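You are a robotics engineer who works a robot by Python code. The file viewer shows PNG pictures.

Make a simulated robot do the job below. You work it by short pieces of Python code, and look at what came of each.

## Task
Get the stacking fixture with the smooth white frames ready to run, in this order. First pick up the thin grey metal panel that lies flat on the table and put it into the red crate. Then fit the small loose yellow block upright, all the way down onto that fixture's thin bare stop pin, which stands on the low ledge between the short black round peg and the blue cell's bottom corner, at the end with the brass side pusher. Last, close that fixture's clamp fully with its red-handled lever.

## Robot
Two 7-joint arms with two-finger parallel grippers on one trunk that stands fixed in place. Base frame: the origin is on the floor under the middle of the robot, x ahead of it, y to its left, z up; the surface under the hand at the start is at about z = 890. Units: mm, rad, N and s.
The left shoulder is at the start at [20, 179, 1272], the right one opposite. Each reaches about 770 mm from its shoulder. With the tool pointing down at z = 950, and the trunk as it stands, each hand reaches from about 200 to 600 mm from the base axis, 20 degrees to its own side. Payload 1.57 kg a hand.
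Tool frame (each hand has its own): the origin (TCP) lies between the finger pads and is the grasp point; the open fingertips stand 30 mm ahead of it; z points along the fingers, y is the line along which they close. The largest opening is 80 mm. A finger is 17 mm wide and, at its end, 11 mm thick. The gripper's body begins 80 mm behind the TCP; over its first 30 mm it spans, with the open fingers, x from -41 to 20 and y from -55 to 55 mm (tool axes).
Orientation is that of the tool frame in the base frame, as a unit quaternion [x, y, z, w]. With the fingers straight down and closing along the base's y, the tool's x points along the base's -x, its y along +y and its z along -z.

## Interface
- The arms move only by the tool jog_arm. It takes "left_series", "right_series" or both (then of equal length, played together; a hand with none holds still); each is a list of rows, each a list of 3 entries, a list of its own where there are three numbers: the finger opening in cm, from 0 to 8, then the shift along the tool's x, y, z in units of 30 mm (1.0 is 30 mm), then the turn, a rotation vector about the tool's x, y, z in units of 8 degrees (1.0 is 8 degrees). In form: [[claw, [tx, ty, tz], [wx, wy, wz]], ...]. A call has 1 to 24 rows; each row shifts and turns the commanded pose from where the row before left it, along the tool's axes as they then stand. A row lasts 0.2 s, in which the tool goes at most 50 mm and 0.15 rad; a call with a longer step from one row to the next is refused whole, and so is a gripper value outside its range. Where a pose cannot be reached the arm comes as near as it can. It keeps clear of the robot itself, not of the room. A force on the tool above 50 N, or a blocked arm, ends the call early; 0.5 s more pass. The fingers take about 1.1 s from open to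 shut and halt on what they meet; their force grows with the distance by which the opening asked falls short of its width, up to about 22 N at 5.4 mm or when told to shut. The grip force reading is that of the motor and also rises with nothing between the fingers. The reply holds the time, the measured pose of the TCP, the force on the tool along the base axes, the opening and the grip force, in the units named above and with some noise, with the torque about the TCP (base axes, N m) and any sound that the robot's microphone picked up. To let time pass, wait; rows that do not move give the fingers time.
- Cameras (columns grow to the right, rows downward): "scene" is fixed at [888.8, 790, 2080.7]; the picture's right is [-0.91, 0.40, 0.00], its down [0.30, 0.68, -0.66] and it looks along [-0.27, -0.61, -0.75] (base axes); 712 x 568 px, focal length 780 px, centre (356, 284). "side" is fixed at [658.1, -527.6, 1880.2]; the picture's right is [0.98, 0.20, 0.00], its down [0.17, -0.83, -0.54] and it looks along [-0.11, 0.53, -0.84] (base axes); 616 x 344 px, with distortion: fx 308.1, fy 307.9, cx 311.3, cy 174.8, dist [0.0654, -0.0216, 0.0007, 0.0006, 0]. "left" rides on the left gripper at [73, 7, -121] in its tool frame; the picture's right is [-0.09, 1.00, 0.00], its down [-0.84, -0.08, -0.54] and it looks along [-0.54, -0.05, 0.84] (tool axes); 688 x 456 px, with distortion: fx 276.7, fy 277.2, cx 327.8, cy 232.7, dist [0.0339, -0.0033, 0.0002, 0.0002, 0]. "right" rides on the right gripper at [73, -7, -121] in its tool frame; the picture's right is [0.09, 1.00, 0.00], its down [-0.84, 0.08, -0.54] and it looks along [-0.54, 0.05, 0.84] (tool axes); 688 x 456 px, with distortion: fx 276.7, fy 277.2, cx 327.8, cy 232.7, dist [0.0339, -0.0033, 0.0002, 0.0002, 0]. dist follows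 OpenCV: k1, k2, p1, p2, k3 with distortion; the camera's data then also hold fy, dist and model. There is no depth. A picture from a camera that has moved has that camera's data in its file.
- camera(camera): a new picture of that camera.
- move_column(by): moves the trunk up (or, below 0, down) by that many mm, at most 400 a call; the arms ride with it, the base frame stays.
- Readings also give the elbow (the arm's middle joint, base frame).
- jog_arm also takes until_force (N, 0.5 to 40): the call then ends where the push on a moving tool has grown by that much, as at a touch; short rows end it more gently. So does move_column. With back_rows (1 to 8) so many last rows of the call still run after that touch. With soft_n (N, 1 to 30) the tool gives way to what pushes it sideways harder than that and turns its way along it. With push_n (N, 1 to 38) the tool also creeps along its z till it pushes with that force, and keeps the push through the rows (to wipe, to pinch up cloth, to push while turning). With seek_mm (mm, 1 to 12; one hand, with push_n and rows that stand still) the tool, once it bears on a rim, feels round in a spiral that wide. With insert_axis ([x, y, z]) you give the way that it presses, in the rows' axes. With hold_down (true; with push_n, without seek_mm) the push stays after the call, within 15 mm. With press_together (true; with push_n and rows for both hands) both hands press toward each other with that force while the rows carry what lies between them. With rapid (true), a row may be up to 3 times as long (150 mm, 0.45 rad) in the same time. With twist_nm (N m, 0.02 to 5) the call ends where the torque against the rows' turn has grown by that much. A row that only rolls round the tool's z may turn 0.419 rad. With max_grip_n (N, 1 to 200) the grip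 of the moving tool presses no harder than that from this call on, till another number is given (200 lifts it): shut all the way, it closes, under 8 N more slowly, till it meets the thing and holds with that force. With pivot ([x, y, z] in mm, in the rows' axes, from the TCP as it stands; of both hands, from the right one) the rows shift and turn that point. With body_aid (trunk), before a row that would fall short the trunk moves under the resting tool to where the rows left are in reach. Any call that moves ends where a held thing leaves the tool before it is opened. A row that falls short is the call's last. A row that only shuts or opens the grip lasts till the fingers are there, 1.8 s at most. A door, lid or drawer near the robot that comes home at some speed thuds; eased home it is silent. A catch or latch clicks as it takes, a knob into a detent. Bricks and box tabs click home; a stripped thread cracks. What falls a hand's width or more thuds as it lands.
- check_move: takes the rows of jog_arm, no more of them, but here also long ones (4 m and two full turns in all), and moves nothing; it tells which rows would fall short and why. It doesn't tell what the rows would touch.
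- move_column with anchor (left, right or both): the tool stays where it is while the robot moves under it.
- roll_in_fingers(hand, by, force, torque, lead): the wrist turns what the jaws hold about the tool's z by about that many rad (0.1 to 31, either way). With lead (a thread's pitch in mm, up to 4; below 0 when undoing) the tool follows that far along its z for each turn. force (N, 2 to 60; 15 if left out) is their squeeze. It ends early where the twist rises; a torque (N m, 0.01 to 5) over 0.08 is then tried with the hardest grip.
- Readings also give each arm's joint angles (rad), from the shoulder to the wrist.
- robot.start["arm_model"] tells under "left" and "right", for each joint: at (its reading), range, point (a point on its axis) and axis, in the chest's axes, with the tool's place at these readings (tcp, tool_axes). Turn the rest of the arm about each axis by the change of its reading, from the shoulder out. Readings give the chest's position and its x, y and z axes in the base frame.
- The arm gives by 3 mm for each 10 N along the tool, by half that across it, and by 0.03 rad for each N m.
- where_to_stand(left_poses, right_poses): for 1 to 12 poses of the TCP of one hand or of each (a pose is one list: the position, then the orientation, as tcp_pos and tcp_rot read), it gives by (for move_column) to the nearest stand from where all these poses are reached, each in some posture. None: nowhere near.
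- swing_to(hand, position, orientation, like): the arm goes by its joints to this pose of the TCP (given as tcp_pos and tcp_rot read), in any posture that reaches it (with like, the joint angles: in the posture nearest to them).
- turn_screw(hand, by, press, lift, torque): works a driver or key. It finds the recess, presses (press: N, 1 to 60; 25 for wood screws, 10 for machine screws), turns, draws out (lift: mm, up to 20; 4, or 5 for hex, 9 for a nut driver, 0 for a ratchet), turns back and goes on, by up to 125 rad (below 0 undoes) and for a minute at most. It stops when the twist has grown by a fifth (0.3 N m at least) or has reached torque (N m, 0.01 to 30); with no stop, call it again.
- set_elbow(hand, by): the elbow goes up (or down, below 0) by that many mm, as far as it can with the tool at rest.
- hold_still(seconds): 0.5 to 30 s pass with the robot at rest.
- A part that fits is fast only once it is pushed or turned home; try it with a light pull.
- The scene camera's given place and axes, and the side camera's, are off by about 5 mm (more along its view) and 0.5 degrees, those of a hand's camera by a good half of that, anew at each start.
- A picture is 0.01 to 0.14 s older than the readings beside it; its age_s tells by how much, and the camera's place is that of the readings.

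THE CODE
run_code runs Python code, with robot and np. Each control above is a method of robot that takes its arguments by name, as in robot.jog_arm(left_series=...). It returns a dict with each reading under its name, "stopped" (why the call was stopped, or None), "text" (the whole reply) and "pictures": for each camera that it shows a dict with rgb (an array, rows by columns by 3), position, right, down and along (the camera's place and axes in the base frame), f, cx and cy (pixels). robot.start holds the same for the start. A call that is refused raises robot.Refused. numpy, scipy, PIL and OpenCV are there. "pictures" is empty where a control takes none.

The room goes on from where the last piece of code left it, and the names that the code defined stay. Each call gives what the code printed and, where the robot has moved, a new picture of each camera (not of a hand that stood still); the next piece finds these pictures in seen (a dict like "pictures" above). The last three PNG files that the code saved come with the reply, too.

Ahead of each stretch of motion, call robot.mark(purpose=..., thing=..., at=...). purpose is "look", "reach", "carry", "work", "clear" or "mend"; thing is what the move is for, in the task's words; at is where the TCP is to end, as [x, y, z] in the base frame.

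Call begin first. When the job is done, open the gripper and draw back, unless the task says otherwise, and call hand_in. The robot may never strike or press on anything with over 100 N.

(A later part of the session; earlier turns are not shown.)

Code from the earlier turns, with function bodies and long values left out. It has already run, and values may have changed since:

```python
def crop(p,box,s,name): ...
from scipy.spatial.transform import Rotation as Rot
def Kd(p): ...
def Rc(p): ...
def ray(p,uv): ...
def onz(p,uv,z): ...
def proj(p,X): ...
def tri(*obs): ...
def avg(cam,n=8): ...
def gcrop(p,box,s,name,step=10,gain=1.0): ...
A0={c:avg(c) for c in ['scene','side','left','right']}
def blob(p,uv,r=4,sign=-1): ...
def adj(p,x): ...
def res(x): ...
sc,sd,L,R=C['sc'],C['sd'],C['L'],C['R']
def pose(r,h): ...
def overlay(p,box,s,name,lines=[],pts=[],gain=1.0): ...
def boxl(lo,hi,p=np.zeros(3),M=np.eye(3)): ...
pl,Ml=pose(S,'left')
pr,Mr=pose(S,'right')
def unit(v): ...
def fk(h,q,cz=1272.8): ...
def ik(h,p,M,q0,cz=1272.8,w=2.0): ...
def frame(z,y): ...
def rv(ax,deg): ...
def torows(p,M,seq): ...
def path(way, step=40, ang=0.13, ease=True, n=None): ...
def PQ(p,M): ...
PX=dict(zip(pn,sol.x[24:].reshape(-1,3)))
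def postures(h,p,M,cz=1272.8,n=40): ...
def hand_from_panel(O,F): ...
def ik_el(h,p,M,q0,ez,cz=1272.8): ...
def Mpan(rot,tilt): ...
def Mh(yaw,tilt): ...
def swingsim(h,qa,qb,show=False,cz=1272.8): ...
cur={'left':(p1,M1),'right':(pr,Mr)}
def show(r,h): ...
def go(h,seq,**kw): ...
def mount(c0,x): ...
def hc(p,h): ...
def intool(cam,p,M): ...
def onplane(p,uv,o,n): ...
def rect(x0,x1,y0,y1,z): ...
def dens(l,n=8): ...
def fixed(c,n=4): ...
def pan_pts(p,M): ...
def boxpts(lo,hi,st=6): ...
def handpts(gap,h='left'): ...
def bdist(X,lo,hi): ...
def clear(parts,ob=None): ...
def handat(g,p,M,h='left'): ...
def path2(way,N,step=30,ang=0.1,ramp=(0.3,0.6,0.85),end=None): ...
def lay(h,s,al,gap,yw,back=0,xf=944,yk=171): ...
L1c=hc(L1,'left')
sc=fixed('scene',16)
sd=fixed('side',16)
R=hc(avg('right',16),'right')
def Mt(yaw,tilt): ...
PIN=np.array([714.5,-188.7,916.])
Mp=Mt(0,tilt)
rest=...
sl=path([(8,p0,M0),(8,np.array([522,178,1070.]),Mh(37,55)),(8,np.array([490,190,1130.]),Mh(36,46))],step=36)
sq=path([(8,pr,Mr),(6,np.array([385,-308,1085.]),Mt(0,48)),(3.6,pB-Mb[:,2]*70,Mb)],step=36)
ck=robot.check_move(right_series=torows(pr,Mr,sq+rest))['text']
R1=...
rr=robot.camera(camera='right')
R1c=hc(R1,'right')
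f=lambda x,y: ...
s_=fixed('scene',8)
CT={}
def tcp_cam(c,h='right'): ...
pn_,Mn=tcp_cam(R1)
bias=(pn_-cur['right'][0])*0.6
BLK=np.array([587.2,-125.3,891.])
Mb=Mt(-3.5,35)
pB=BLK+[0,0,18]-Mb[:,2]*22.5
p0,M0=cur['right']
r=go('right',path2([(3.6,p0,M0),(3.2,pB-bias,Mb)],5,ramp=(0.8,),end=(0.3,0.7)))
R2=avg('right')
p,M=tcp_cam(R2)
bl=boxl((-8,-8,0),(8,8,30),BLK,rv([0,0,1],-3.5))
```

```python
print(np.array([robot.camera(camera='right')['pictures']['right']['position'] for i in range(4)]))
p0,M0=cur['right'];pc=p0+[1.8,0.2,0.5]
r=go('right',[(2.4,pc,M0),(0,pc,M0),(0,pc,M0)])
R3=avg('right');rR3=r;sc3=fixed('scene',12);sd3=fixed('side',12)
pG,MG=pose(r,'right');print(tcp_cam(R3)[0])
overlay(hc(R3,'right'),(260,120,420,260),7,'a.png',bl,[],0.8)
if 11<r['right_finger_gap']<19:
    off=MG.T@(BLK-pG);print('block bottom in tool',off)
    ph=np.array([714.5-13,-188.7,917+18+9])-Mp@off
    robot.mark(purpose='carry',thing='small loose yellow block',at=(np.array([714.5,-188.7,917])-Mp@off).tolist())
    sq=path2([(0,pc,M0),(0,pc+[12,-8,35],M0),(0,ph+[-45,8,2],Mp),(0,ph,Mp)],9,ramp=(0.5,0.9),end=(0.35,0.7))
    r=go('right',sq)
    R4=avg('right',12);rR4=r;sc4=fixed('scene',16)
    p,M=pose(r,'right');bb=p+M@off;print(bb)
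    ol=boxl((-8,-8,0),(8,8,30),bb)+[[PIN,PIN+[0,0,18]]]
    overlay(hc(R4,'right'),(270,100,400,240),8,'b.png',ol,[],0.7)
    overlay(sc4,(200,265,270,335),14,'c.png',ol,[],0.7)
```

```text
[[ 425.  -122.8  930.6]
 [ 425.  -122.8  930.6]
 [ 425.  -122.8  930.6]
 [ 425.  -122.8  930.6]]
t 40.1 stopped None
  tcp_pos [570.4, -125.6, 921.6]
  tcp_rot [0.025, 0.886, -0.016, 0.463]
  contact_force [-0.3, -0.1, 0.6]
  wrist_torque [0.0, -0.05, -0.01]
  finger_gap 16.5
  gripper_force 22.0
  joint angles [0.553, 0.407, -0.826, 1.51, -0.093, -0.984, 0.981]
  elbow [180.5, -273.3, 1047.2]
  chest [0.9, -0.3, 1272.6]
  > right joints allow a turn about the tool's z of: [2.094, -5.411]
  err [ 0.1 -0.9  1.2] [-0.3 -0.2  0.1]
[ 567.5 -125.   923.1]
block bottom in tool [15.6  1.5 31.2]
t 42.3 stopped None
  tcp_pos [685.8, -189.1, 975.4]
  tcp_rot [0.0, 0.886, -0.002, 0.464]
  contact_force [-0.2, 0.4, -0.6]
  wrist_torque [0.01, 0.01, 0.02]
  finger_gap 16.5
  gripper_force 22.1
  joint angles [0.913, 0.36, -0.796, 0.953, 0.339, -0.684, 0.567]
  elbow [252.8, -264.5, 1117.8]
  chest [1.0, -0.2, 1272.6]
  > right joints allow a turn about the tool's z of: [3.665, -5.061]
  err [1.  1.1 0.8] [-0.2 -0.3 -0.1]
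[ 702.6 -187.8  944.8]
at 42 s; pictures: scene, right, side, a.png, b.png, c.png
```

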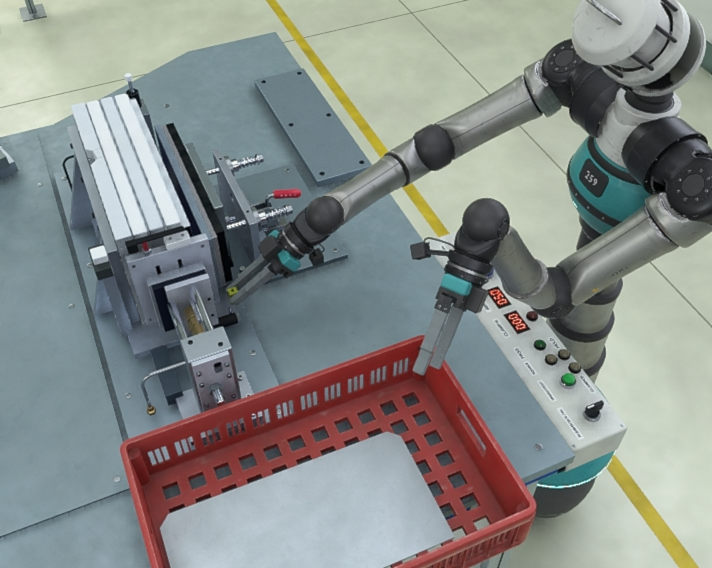

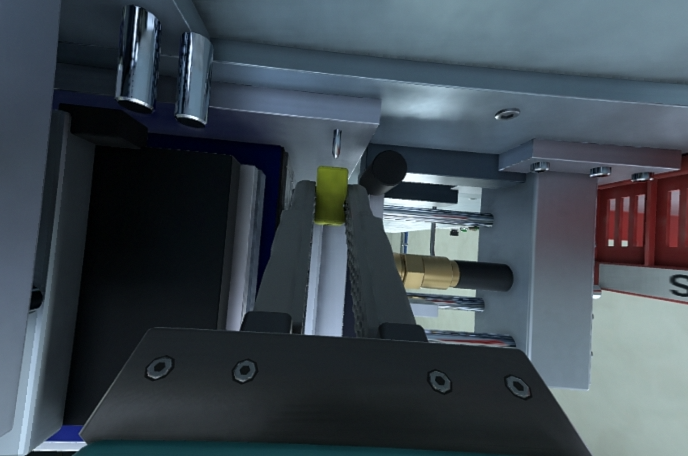

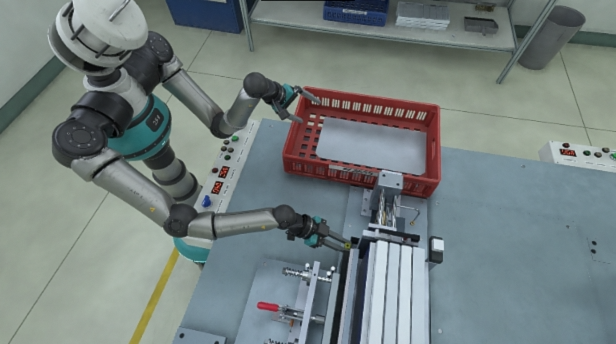

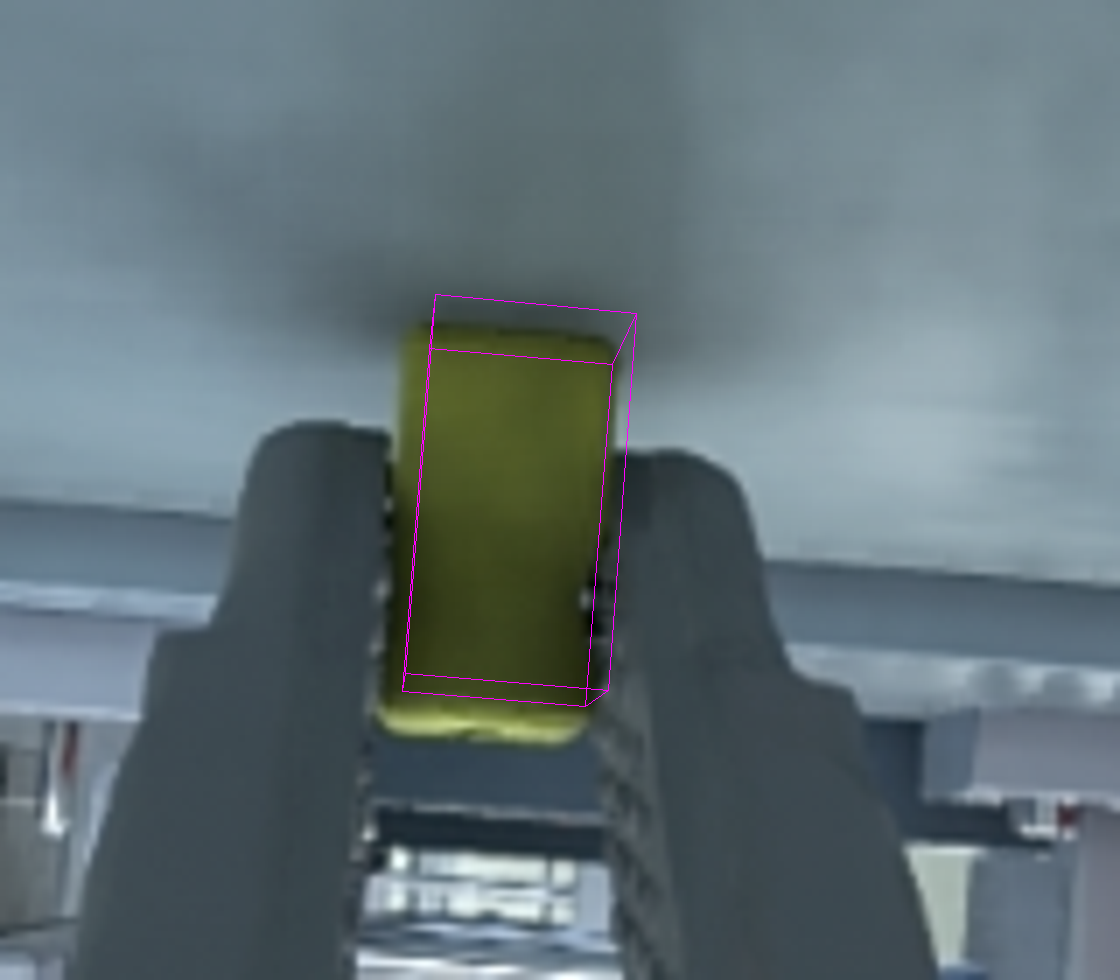

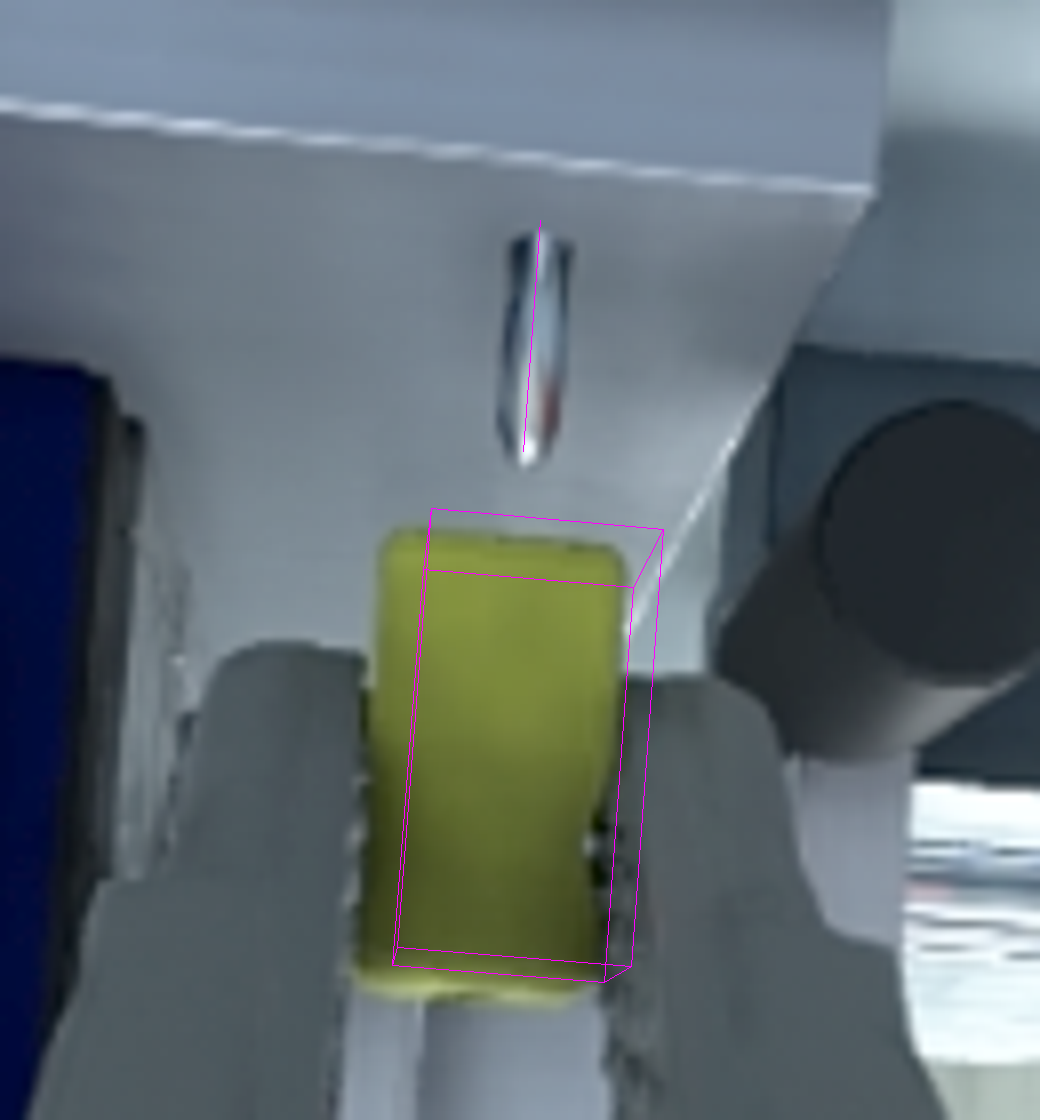

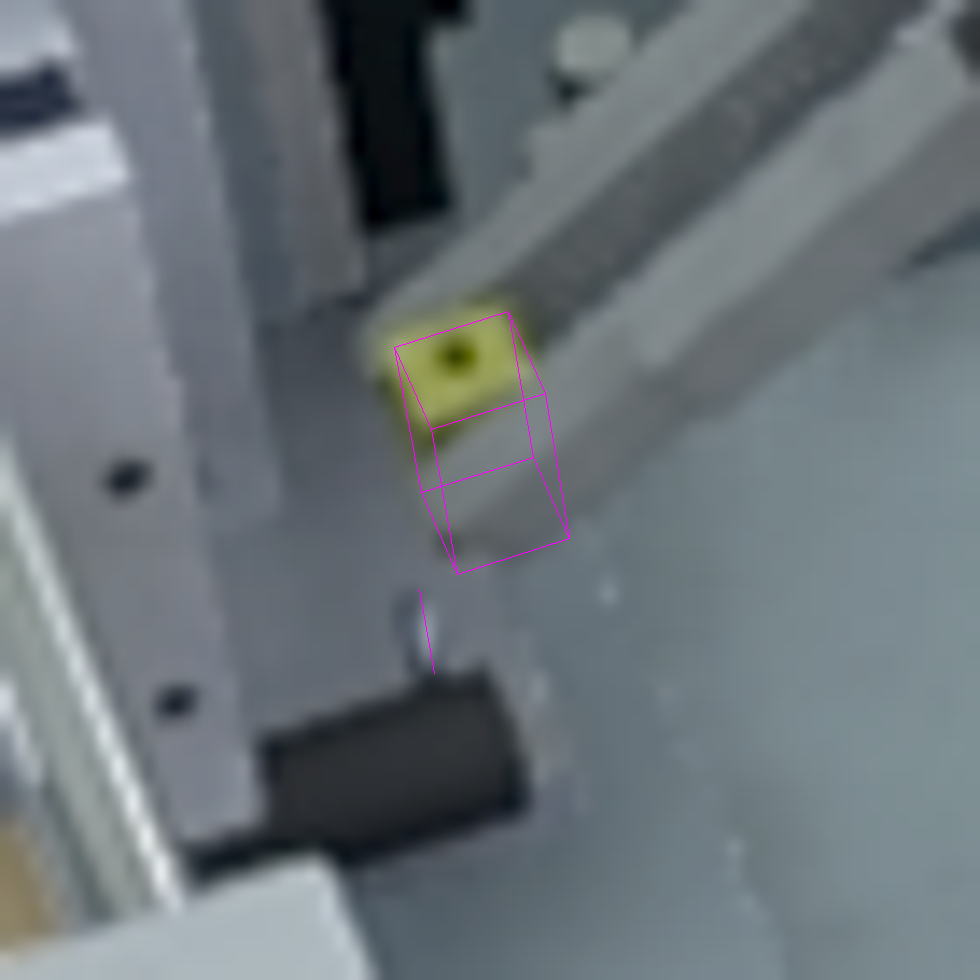

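```python
R4c=hc(R4,'right');sd4=fixed('side',16)
f=lambda x,y:(270+x/8-.5,100+y/8-.5)
hs=blob(sc4,(232.1,289.9),2.3);print(hs)
gcrop(sd4,(335,232,365,258),30,'a.png',5)
print('hole',tri((sc4,hs),(R4c,f(472,997))))
print('ledge corner',tri((sc,(240.5,319.5)),(R,(376,274)),(R4c,f(873,190))))
for z in (916,917,918):
    print(z,'edge',onz(R4c,f(547,159),z),onz(R4c,f(873,190),z),'pin front base',onz(R4c,f(541,229),z))
print('pin top',tri((sc,(229,307.5)),(R4c,f(526,460))),tri((R,(366.7,282)),(R4c,f(526,460))),tri((L1c,(406.7,72.3)),(R4c,f(526,460))))
g=(sc['rgb'].astype(float).mean(2)+sc4['rgb'].astype(float).mean(2))/2
print(np.arange(224,236));print(g[304:314,224:236].round().astype(int))
print([ (x,proj(sc,[x,-188.6,926]).round(2).tolist()) for x in (714,715,716,717)])
print('front face',[onplane(R4c,f(*uv),[696,0,0],[1,0,0]) for uv in [(379,560),(627,575),(356,960),(603,975),(500,534)]])
print('pin axis',[onplane(R4c,f(*uv),[715.5,0,0],[1,0,0]) for uv in [(541,260),(530,420),(526,468)]])
print('peg',[onplane(R4c,f(*uv),[713,0,0],[1,0,0]) for uv in [(818,535),(960,400),(950,683)]])
gcrop(sc4,(218,296,248,326),32,'b.png',5)
gcrop(R,(352,266,382,296),32,'c.png',5)
```

```text
(np.float64(232.10048231511252), np.float64(289.97990353697753))
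hole (array([ 703.9, -189.7,  976.8]), [0.5, 0.5])
ledge corner (array([ 702.6, -165.3,  916.1]), [0.8, 0.5, 0.4])
916 edge [ 703.9 -189.2  916. ] [ 703.8 -165.2  916. ] pin front base [ 716.1 -188.5  916. ]
917 edge [ 701.7 -189.3  917. ] [ 701.6 -165.7  917. ] pin front base [ 713.7 -188.7  917. ]
918 edge [ 699.5 -189.4  918. ] [ 699.4 -166.1  918. ] pin front base [ 711.3 -188.8  918. ]
pin top (array([ 716. , -187.9,  933.8]), [0.7, 0.7]) (array([ 713.3, -188.7,  935. ]), [0.2, 0.2]) (array([ 712.4, -188.6,  935.2]), [0.1, 0.1])
[224 225 226 227 228 229 230 231 232 233 234 235]
[[ 74  76  76  78  80  80  82  76  75  82  82  71]
 [ 74  76  77  78  81  82  85  86  88  92  99  80]
 [ 74  76  78  80  80  81  85  88  90  91  94  87]
 [ 74  76  78  80  71  68  84  88  90  91  93  89]
 [ 75  76  78  78  59  60 100  91  90  91  92  93]
 [ 76  76  78  78  62  68 116  92  90  93  93  94]
 [ 78  78  78  80  70  67 121  86  88  96  96  96]
 [ 78  78  78  81  78  56  99  82  94  97  94  98]
 [ 78  78  79  82  82  47  61  70  94  79  65  94]
 [ 80  81  81  82  82  52  28  33  43  34  32  73]]
[(714, [230.19, 309.22]), (715, [229.69, 309.38]), (716, [229.19, 309.54]), (717, [228.69, 309.7])]
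front face [array([ 696. , -199.1,  948.3]), array([ 696. , -181.9,  947.8]), array([ 696. , -198.5,  975.8]), array([ 696. , -181.6,  975.5]), array([ 696. , -190.9,  945.7])]
pin axis [array([ 715.5, -188.4,  918.7]), array([ 715.5, -188.3,  931.2]), array([ 715.5, -188.3,  935. ])]
peg [array([ 713. , -165.6,  938.9]), array([ 713. , -155.3,  927.5]), array([ 713. , -154.5,  949.5])]
at 42 s; pictures: a.png, b.png, c.png
```

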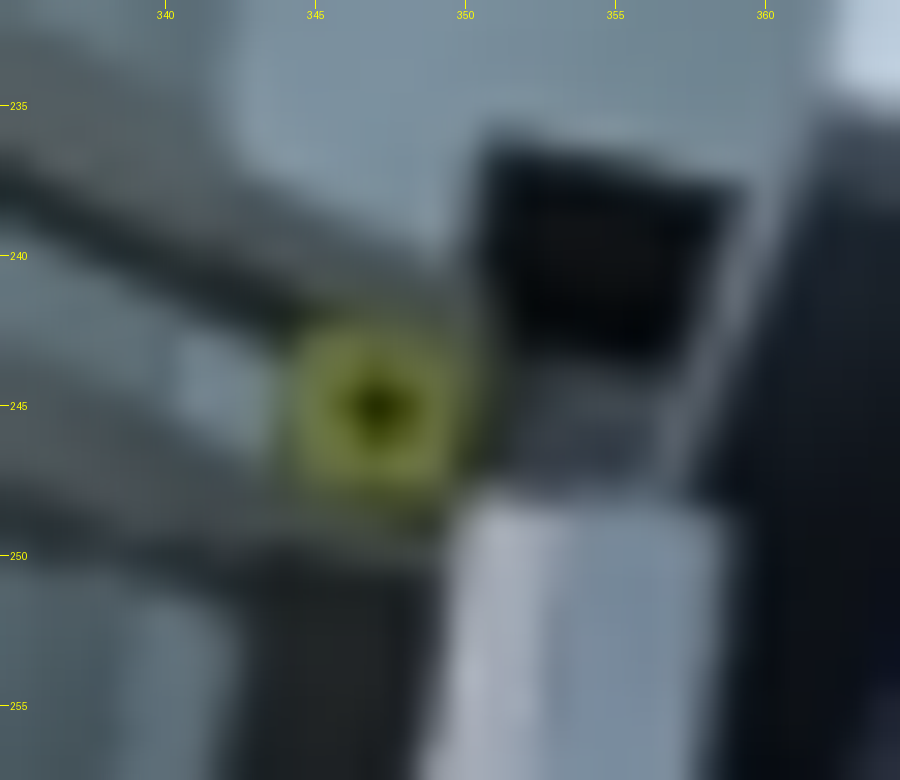

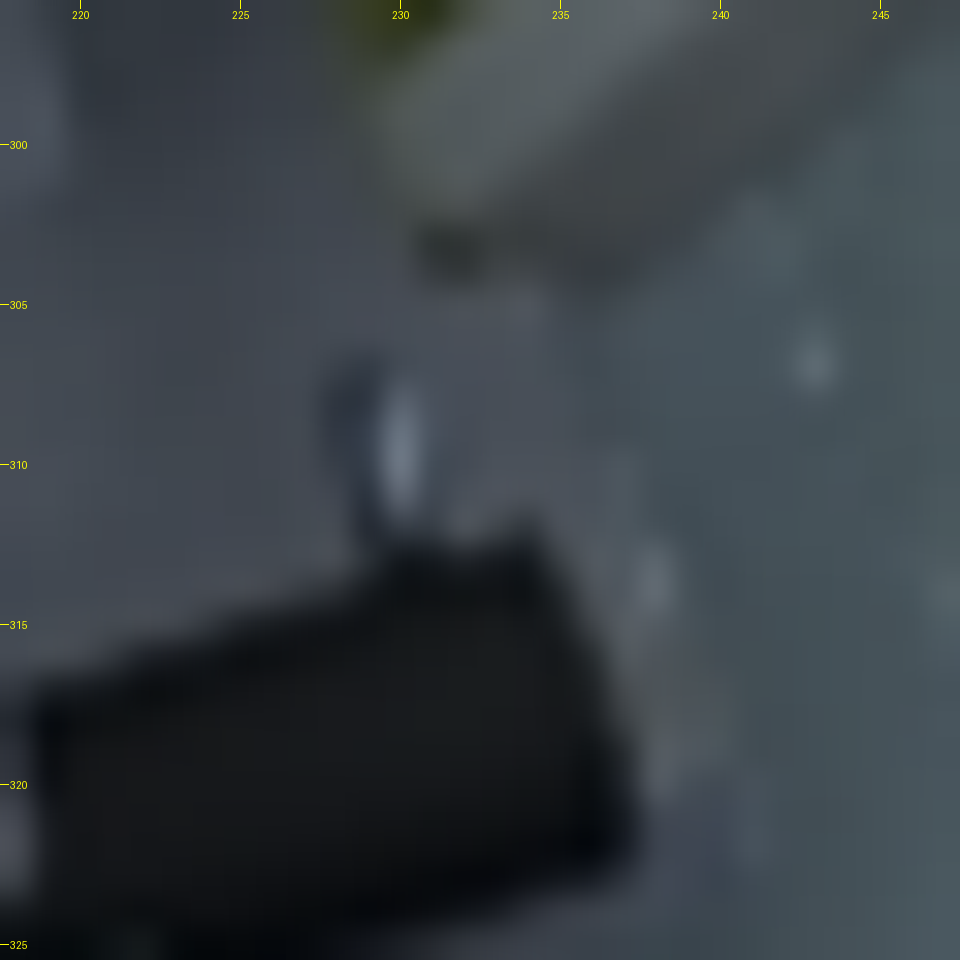

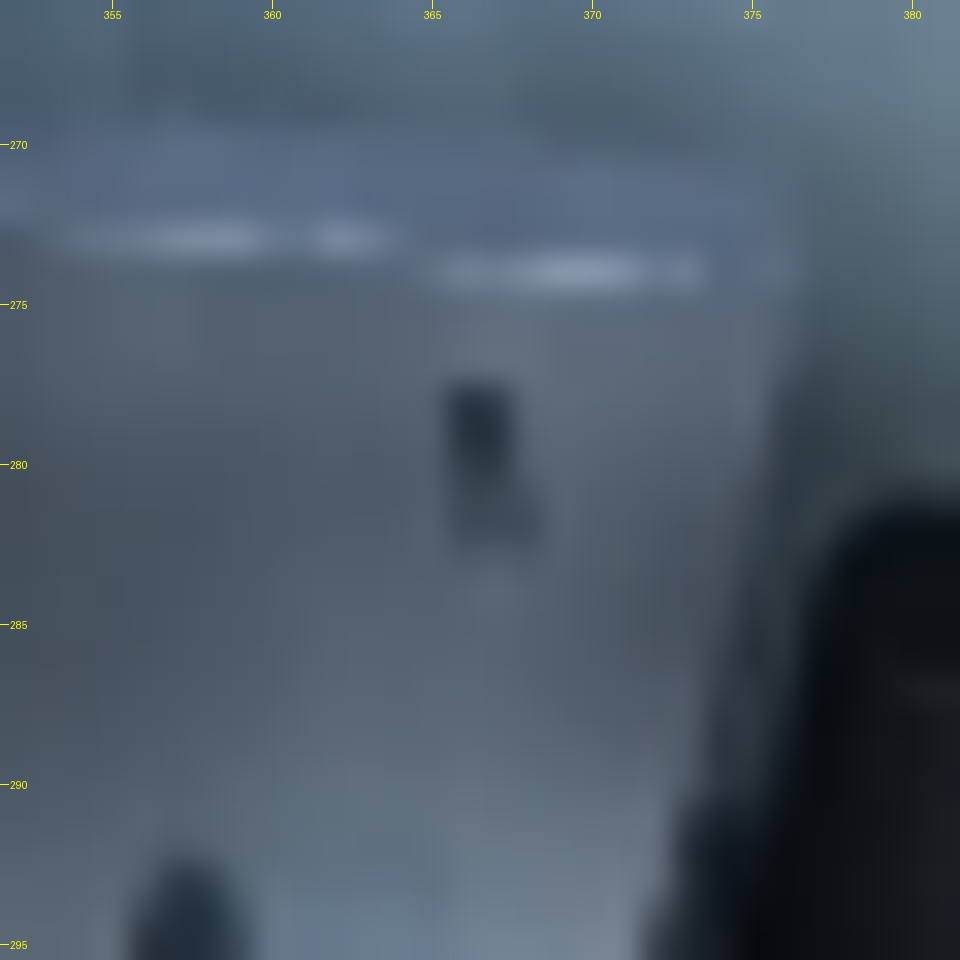

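```python
p0,M0=cur['right'];d=np.array([11.9,2.0,-7.5])
r=go('right',[(0,p0+d*[.55,.6,.35],M0),(0,p0+d*[.9,.9,.8],M0),(0,p0+d,M0)],until_force=4)
def meas(guess):
    global R5,sc5
    R5=hc(avg('right',8),'right');sc5=fixed('scene',16)
    hs=blob(sc5,guess,2.3);print(hs,'hole',tri((sc5,hs),(R5,f(472,997))))
    gcrop(R5,(295,120,375,200),14,'a.png',10,0.7);gcrop(sc5,(205,275,255,325),20,'b.png',10,0.7)
meas(tuple(proj(sc,[715.8,-188.3,969.3])))
```

```text
t 43.3 stopped None
  tcp_pos [698.0, -188.0, 966.7]
  tcp_rot [-0.001, 0.886, -0.001, 0.463]
  contact_force [-0.1, -0.2, -0.6]
  wrist_torque [0.01, -0.02, 0.0]
  finger_gap 16.5
  gripper_force 21.9
  joint angles [0.958, 0.298, -0.805, 0.796, 0.361, -0.607, 0.524]
  elbow [265.1, -248.0, 1125.6]
  chest [0.9, -0.2, 1272.6]
  > right joints allow a turn about the tool's z of: [4.887, -4.887]
  err [ 1.3  0.2 -0.4] [-0.2 -0.2  0. ]
(np.float64(226.76447408305546), np.float64(295.4522582600788)) hole (array([ 715.9, -187.9,  968.7]), [0.5, 0.5])
at 43 s; pictures: scene, right, side, a.png, b.png
```

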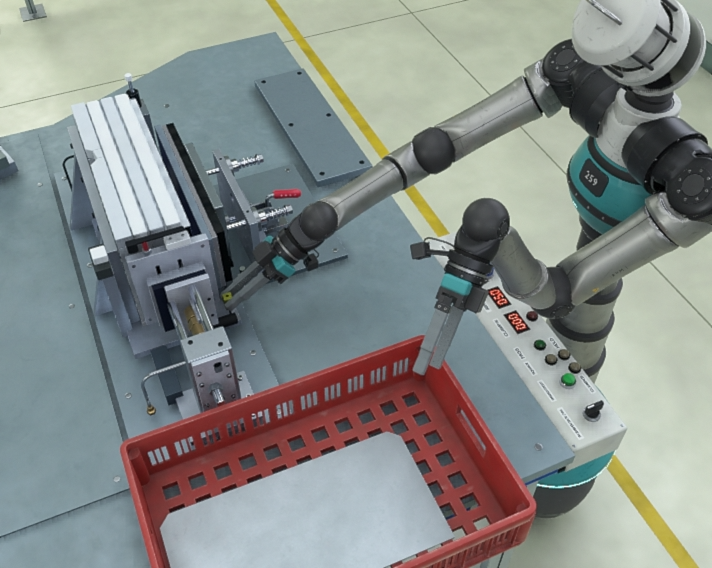

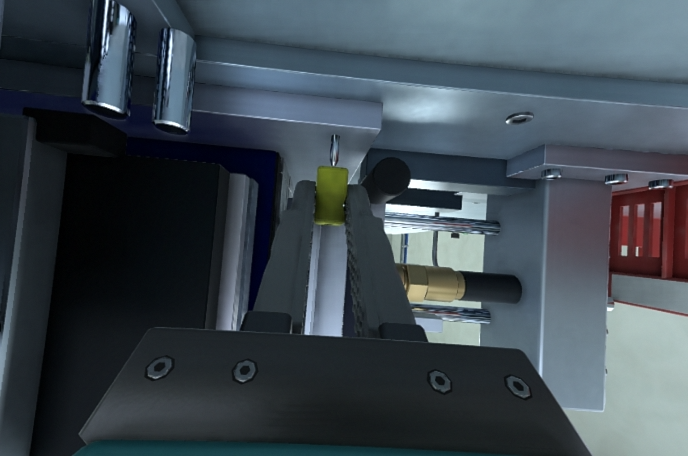

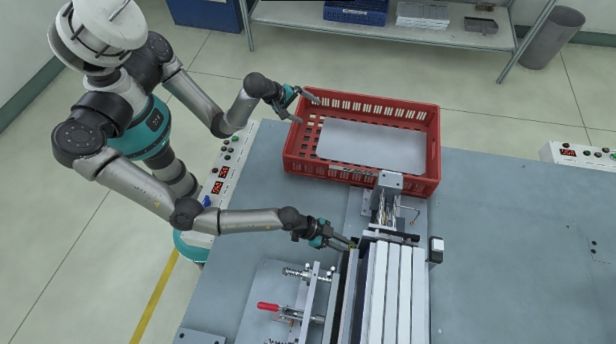

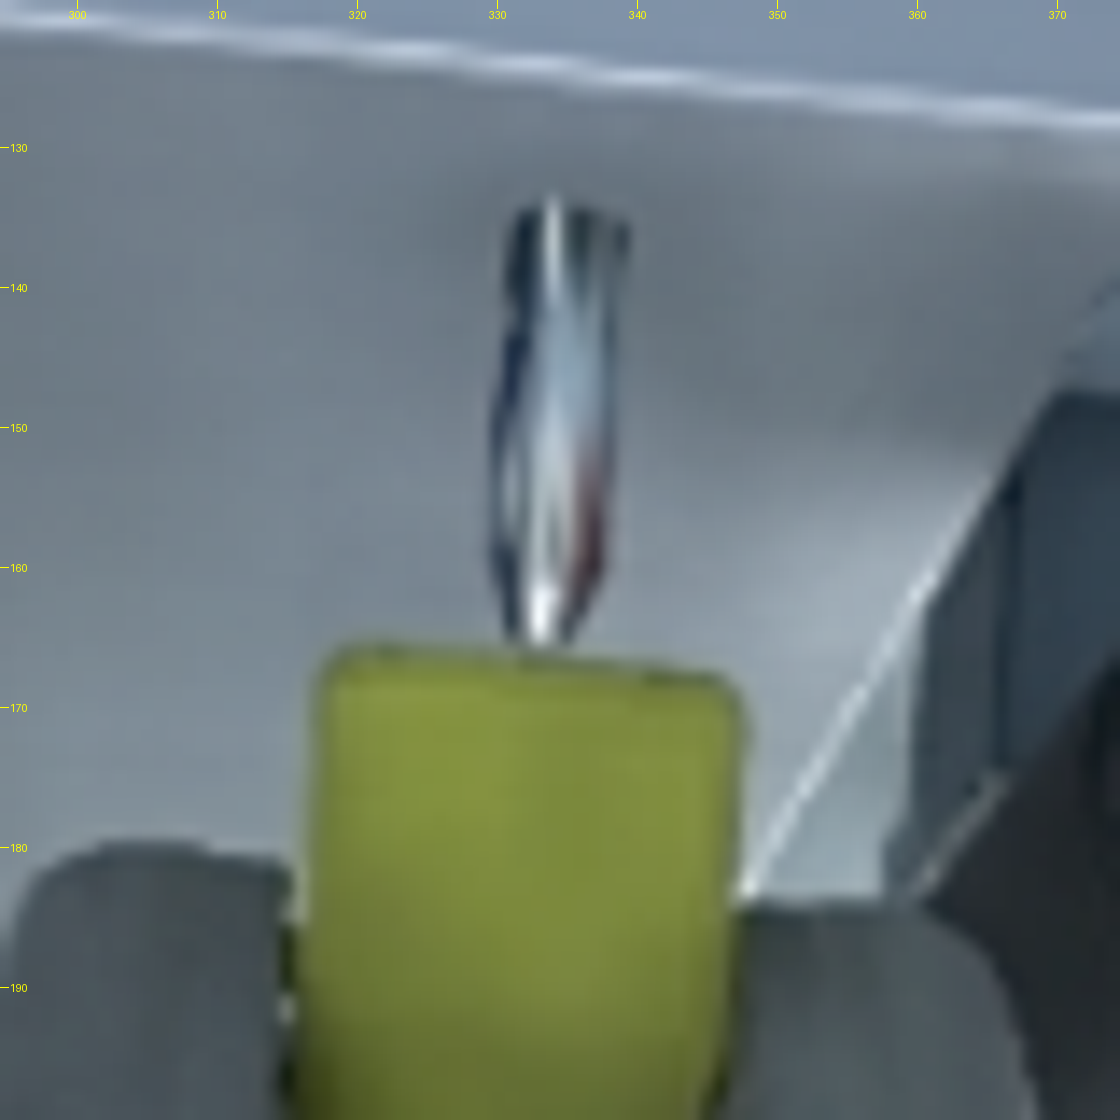

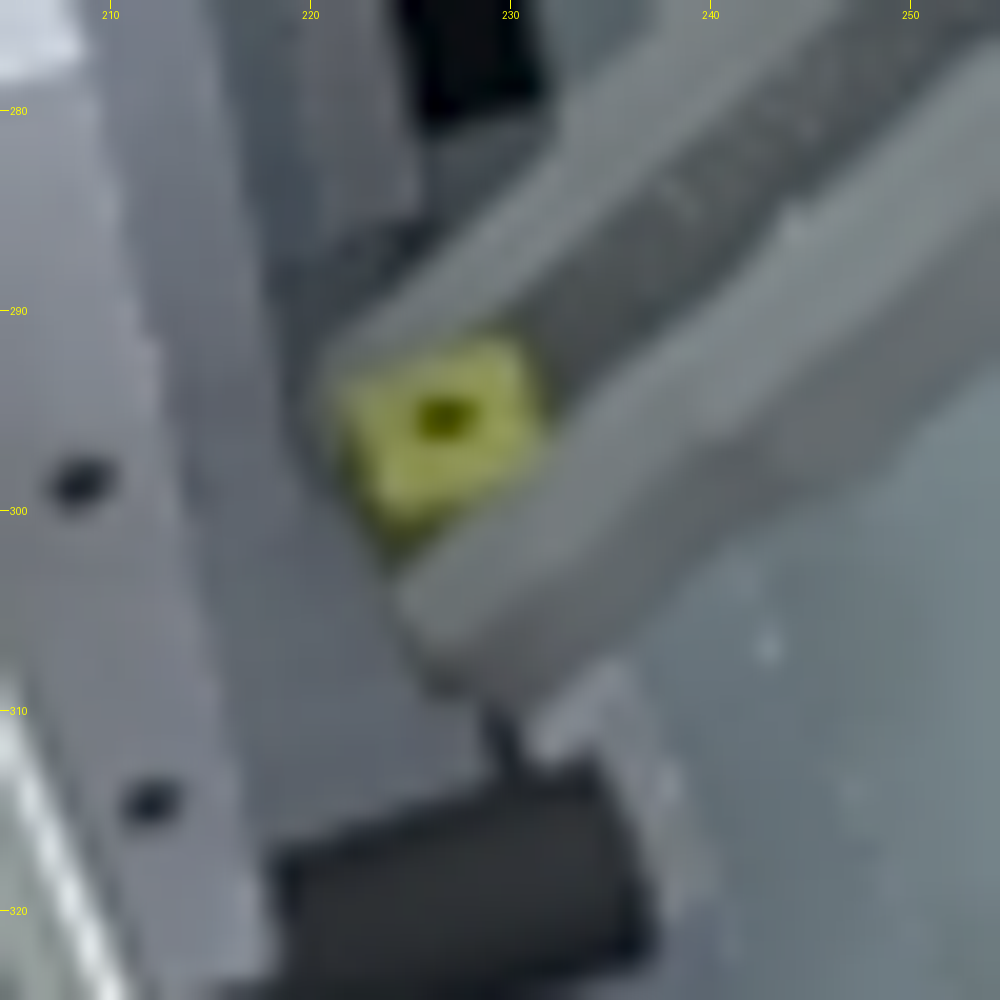

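```python
p0,M0=cur['right'];cmd_xy=p0+[0.1,0.5,0]
robot.mark(purpose='work',thing='small loose yellow block',at=(cmd_xy+[0,0,-21]).tolist())
r=go('right',[(0,cmd_xy+[0,0,-z],M0) for z in (1.5,3.5,5.5,8,11,14,17,19,21,22.5,24)],until_force=7)
meas(tuple(proj(sc,[715.8,-188.3,r['right_tcp_pos'][2]+2])))
```

```text
t 45.7 stopped None
  tcp_pos [696.5, -188.3, 946.9]
  tcp_rot [-0.001, 0.885, 0.0, 0.466]
  contact_force [-2.0, -1.1, 5.5]
  wrist_torque [0.01, -0.02, -0.02]
  finger_gap 16.5
  gripper_force 22.3
  joint angles [0.949, 0.264, -0.803, 0.707, 0.342, -0.527, 0.524]
  elbow [264.8, -237.1, 1122.0]
  chest [-1.7, 0.3, 1272.4]
  > right joints allow a turn about the tool's z of: [4.887, -4.887]
  err [-0.3 -0.6  3.8] [-0.1 -0.5  0.1]
(np.float64(228.55380577427817), np.float64(302.41769778777643)) hole (array([ 715.1, -187.1,  949.1]), [0.6, 0.6])
at 46 s; pictures: scene, right, side, a.png, b.png
```

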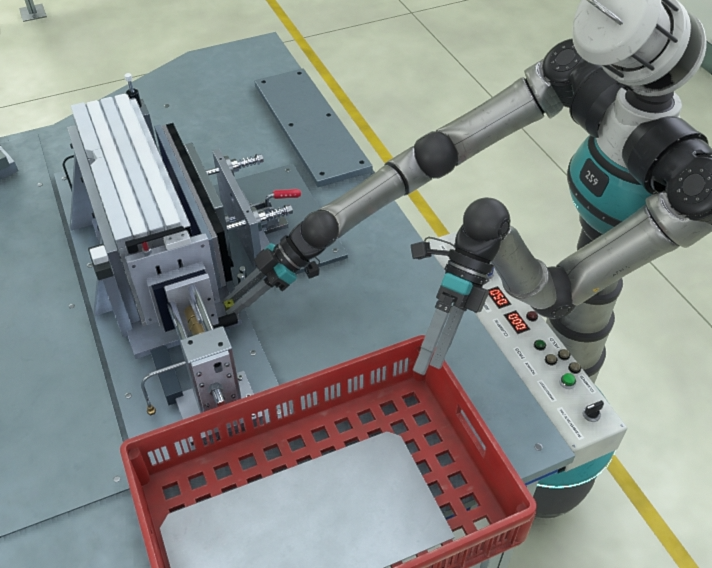

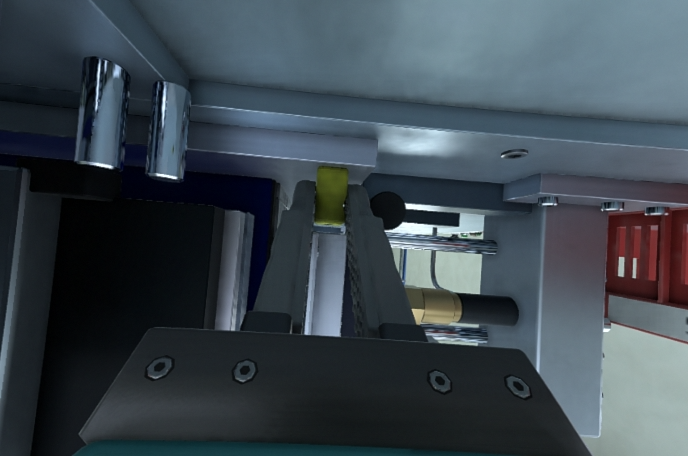

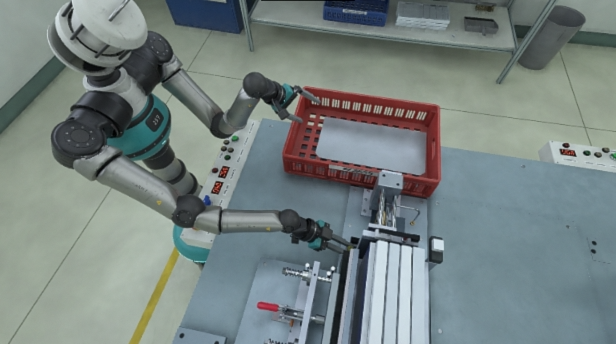

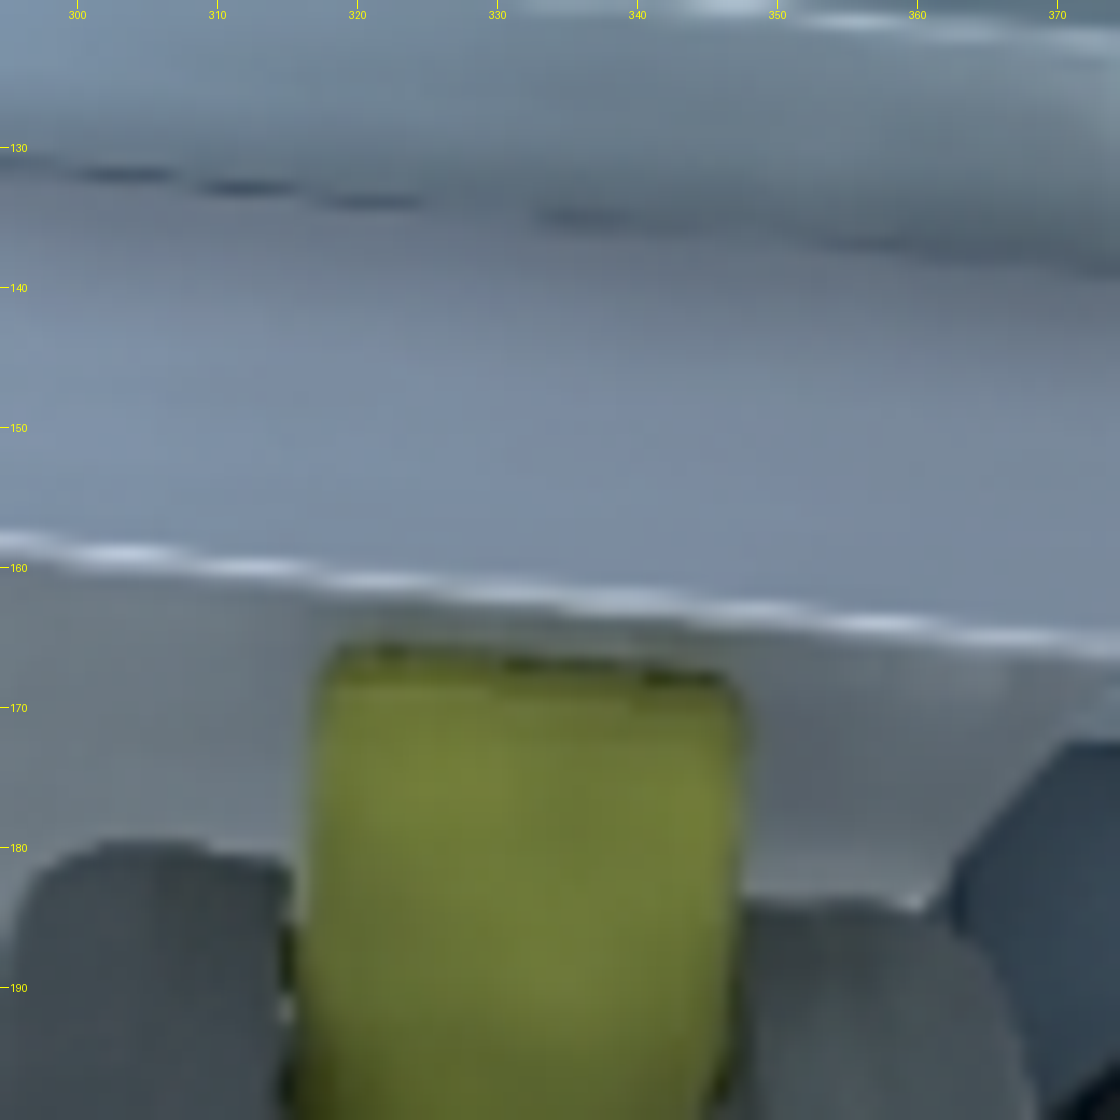

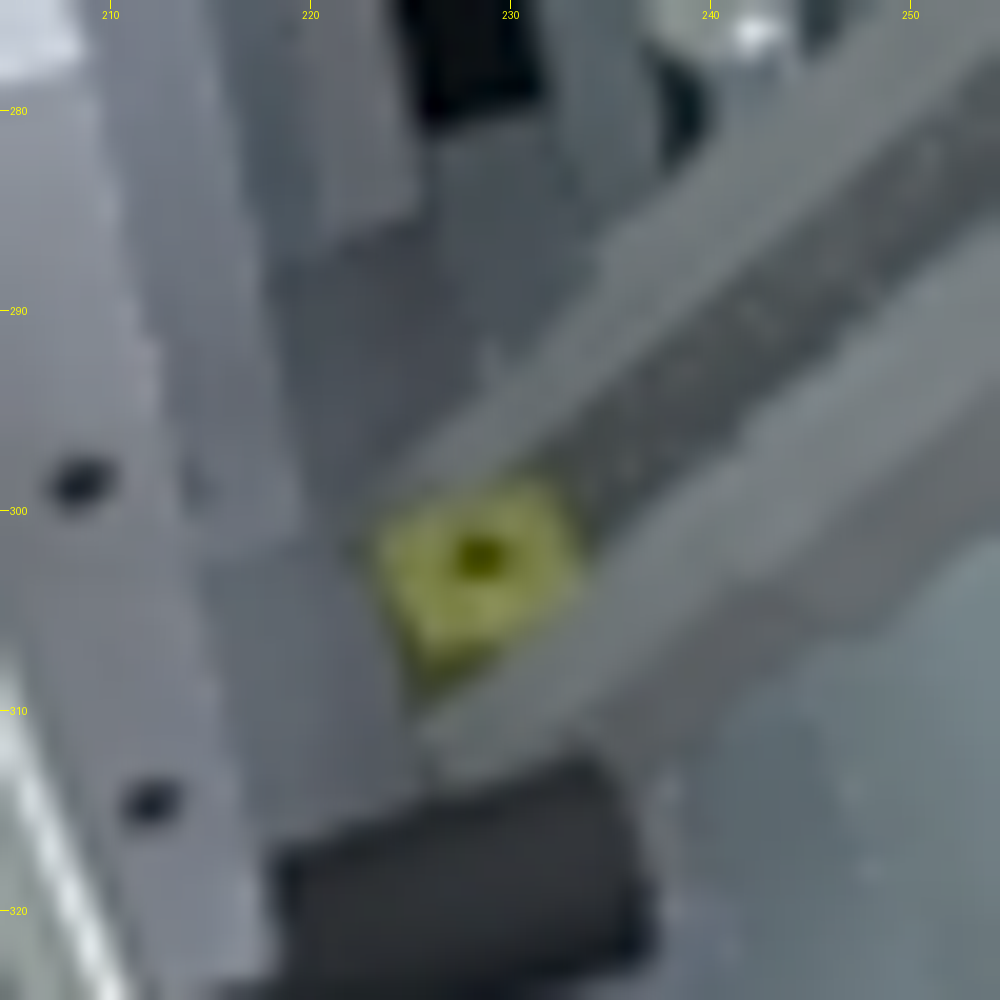

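```python
Ra=R5
p0,M0=cur['right']
r=go('right',[(0,p0+[0,0,-z],M0) for z in (1.2,2.4,3.6,4.8,6)],until_force=10)
meas((228.5,302.5))
def gapprof(c):
    g=c['rgb'].astype(float);return np.array([np.mean([np.interp(v+(u-333)*0.085,np.arange(456),g[:,u].mean(1)) for u in range(322,344)]) for v in np.arange(159,171,0.5)]).round().astype(int)
print(np.arange(159,171,0.5));print(gapprof(Ra));print(gapprof(R5))
```

```text
t 46.9 stopped None
  tcp_pos [697.0, -188.3, 946.7]
  tcp_rot [-0.001, 0.883, 0.0, 0.469]
  contact_force [-5.5, -2.6, 12.8]
  wrist_torque [-0.02, 0.04, -0.03]
  finger_gap 16.5
  gripper_force 22.0
  joint angles [0.953, 0.258, -0.801, 0.689, 0.339, -0.511, 0.522]
  elbow [266.7, -234.9, 1120.3]
  chest [-2.1, 0.1, 1271.8]
  > right joints allow a turn about the tool's z of: [4.887, -4.887]
  err [ 0.2 -0.6  9.6] [-0.1 -0.9  0.1]
(np.float64(228.27970393455394), np.float64(302.4179976626412)) hole (array([ 715.6, -187. ,  948.8]), [0.2, 0.2])
[159.  159.5 160.  160.5 161.  161.5 162.  162.5 163.  163.5 164.  164.5
 165.  165.5 166.  166.5 167.  167.5 168.  168.5 169.  169.5 170.  170.5]
[110 110 110 114 125 138 140 125  99  76  67  64  64  62  54  43  37  38
  42  45  50  55  58  59]
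[110 110 111 118 131 143 140 119  93  76  70  69  69  66  57  44  36  36
  39  42  47  52  55  56]
at 47 s; pictures: scene, side, a.png, b.png
```

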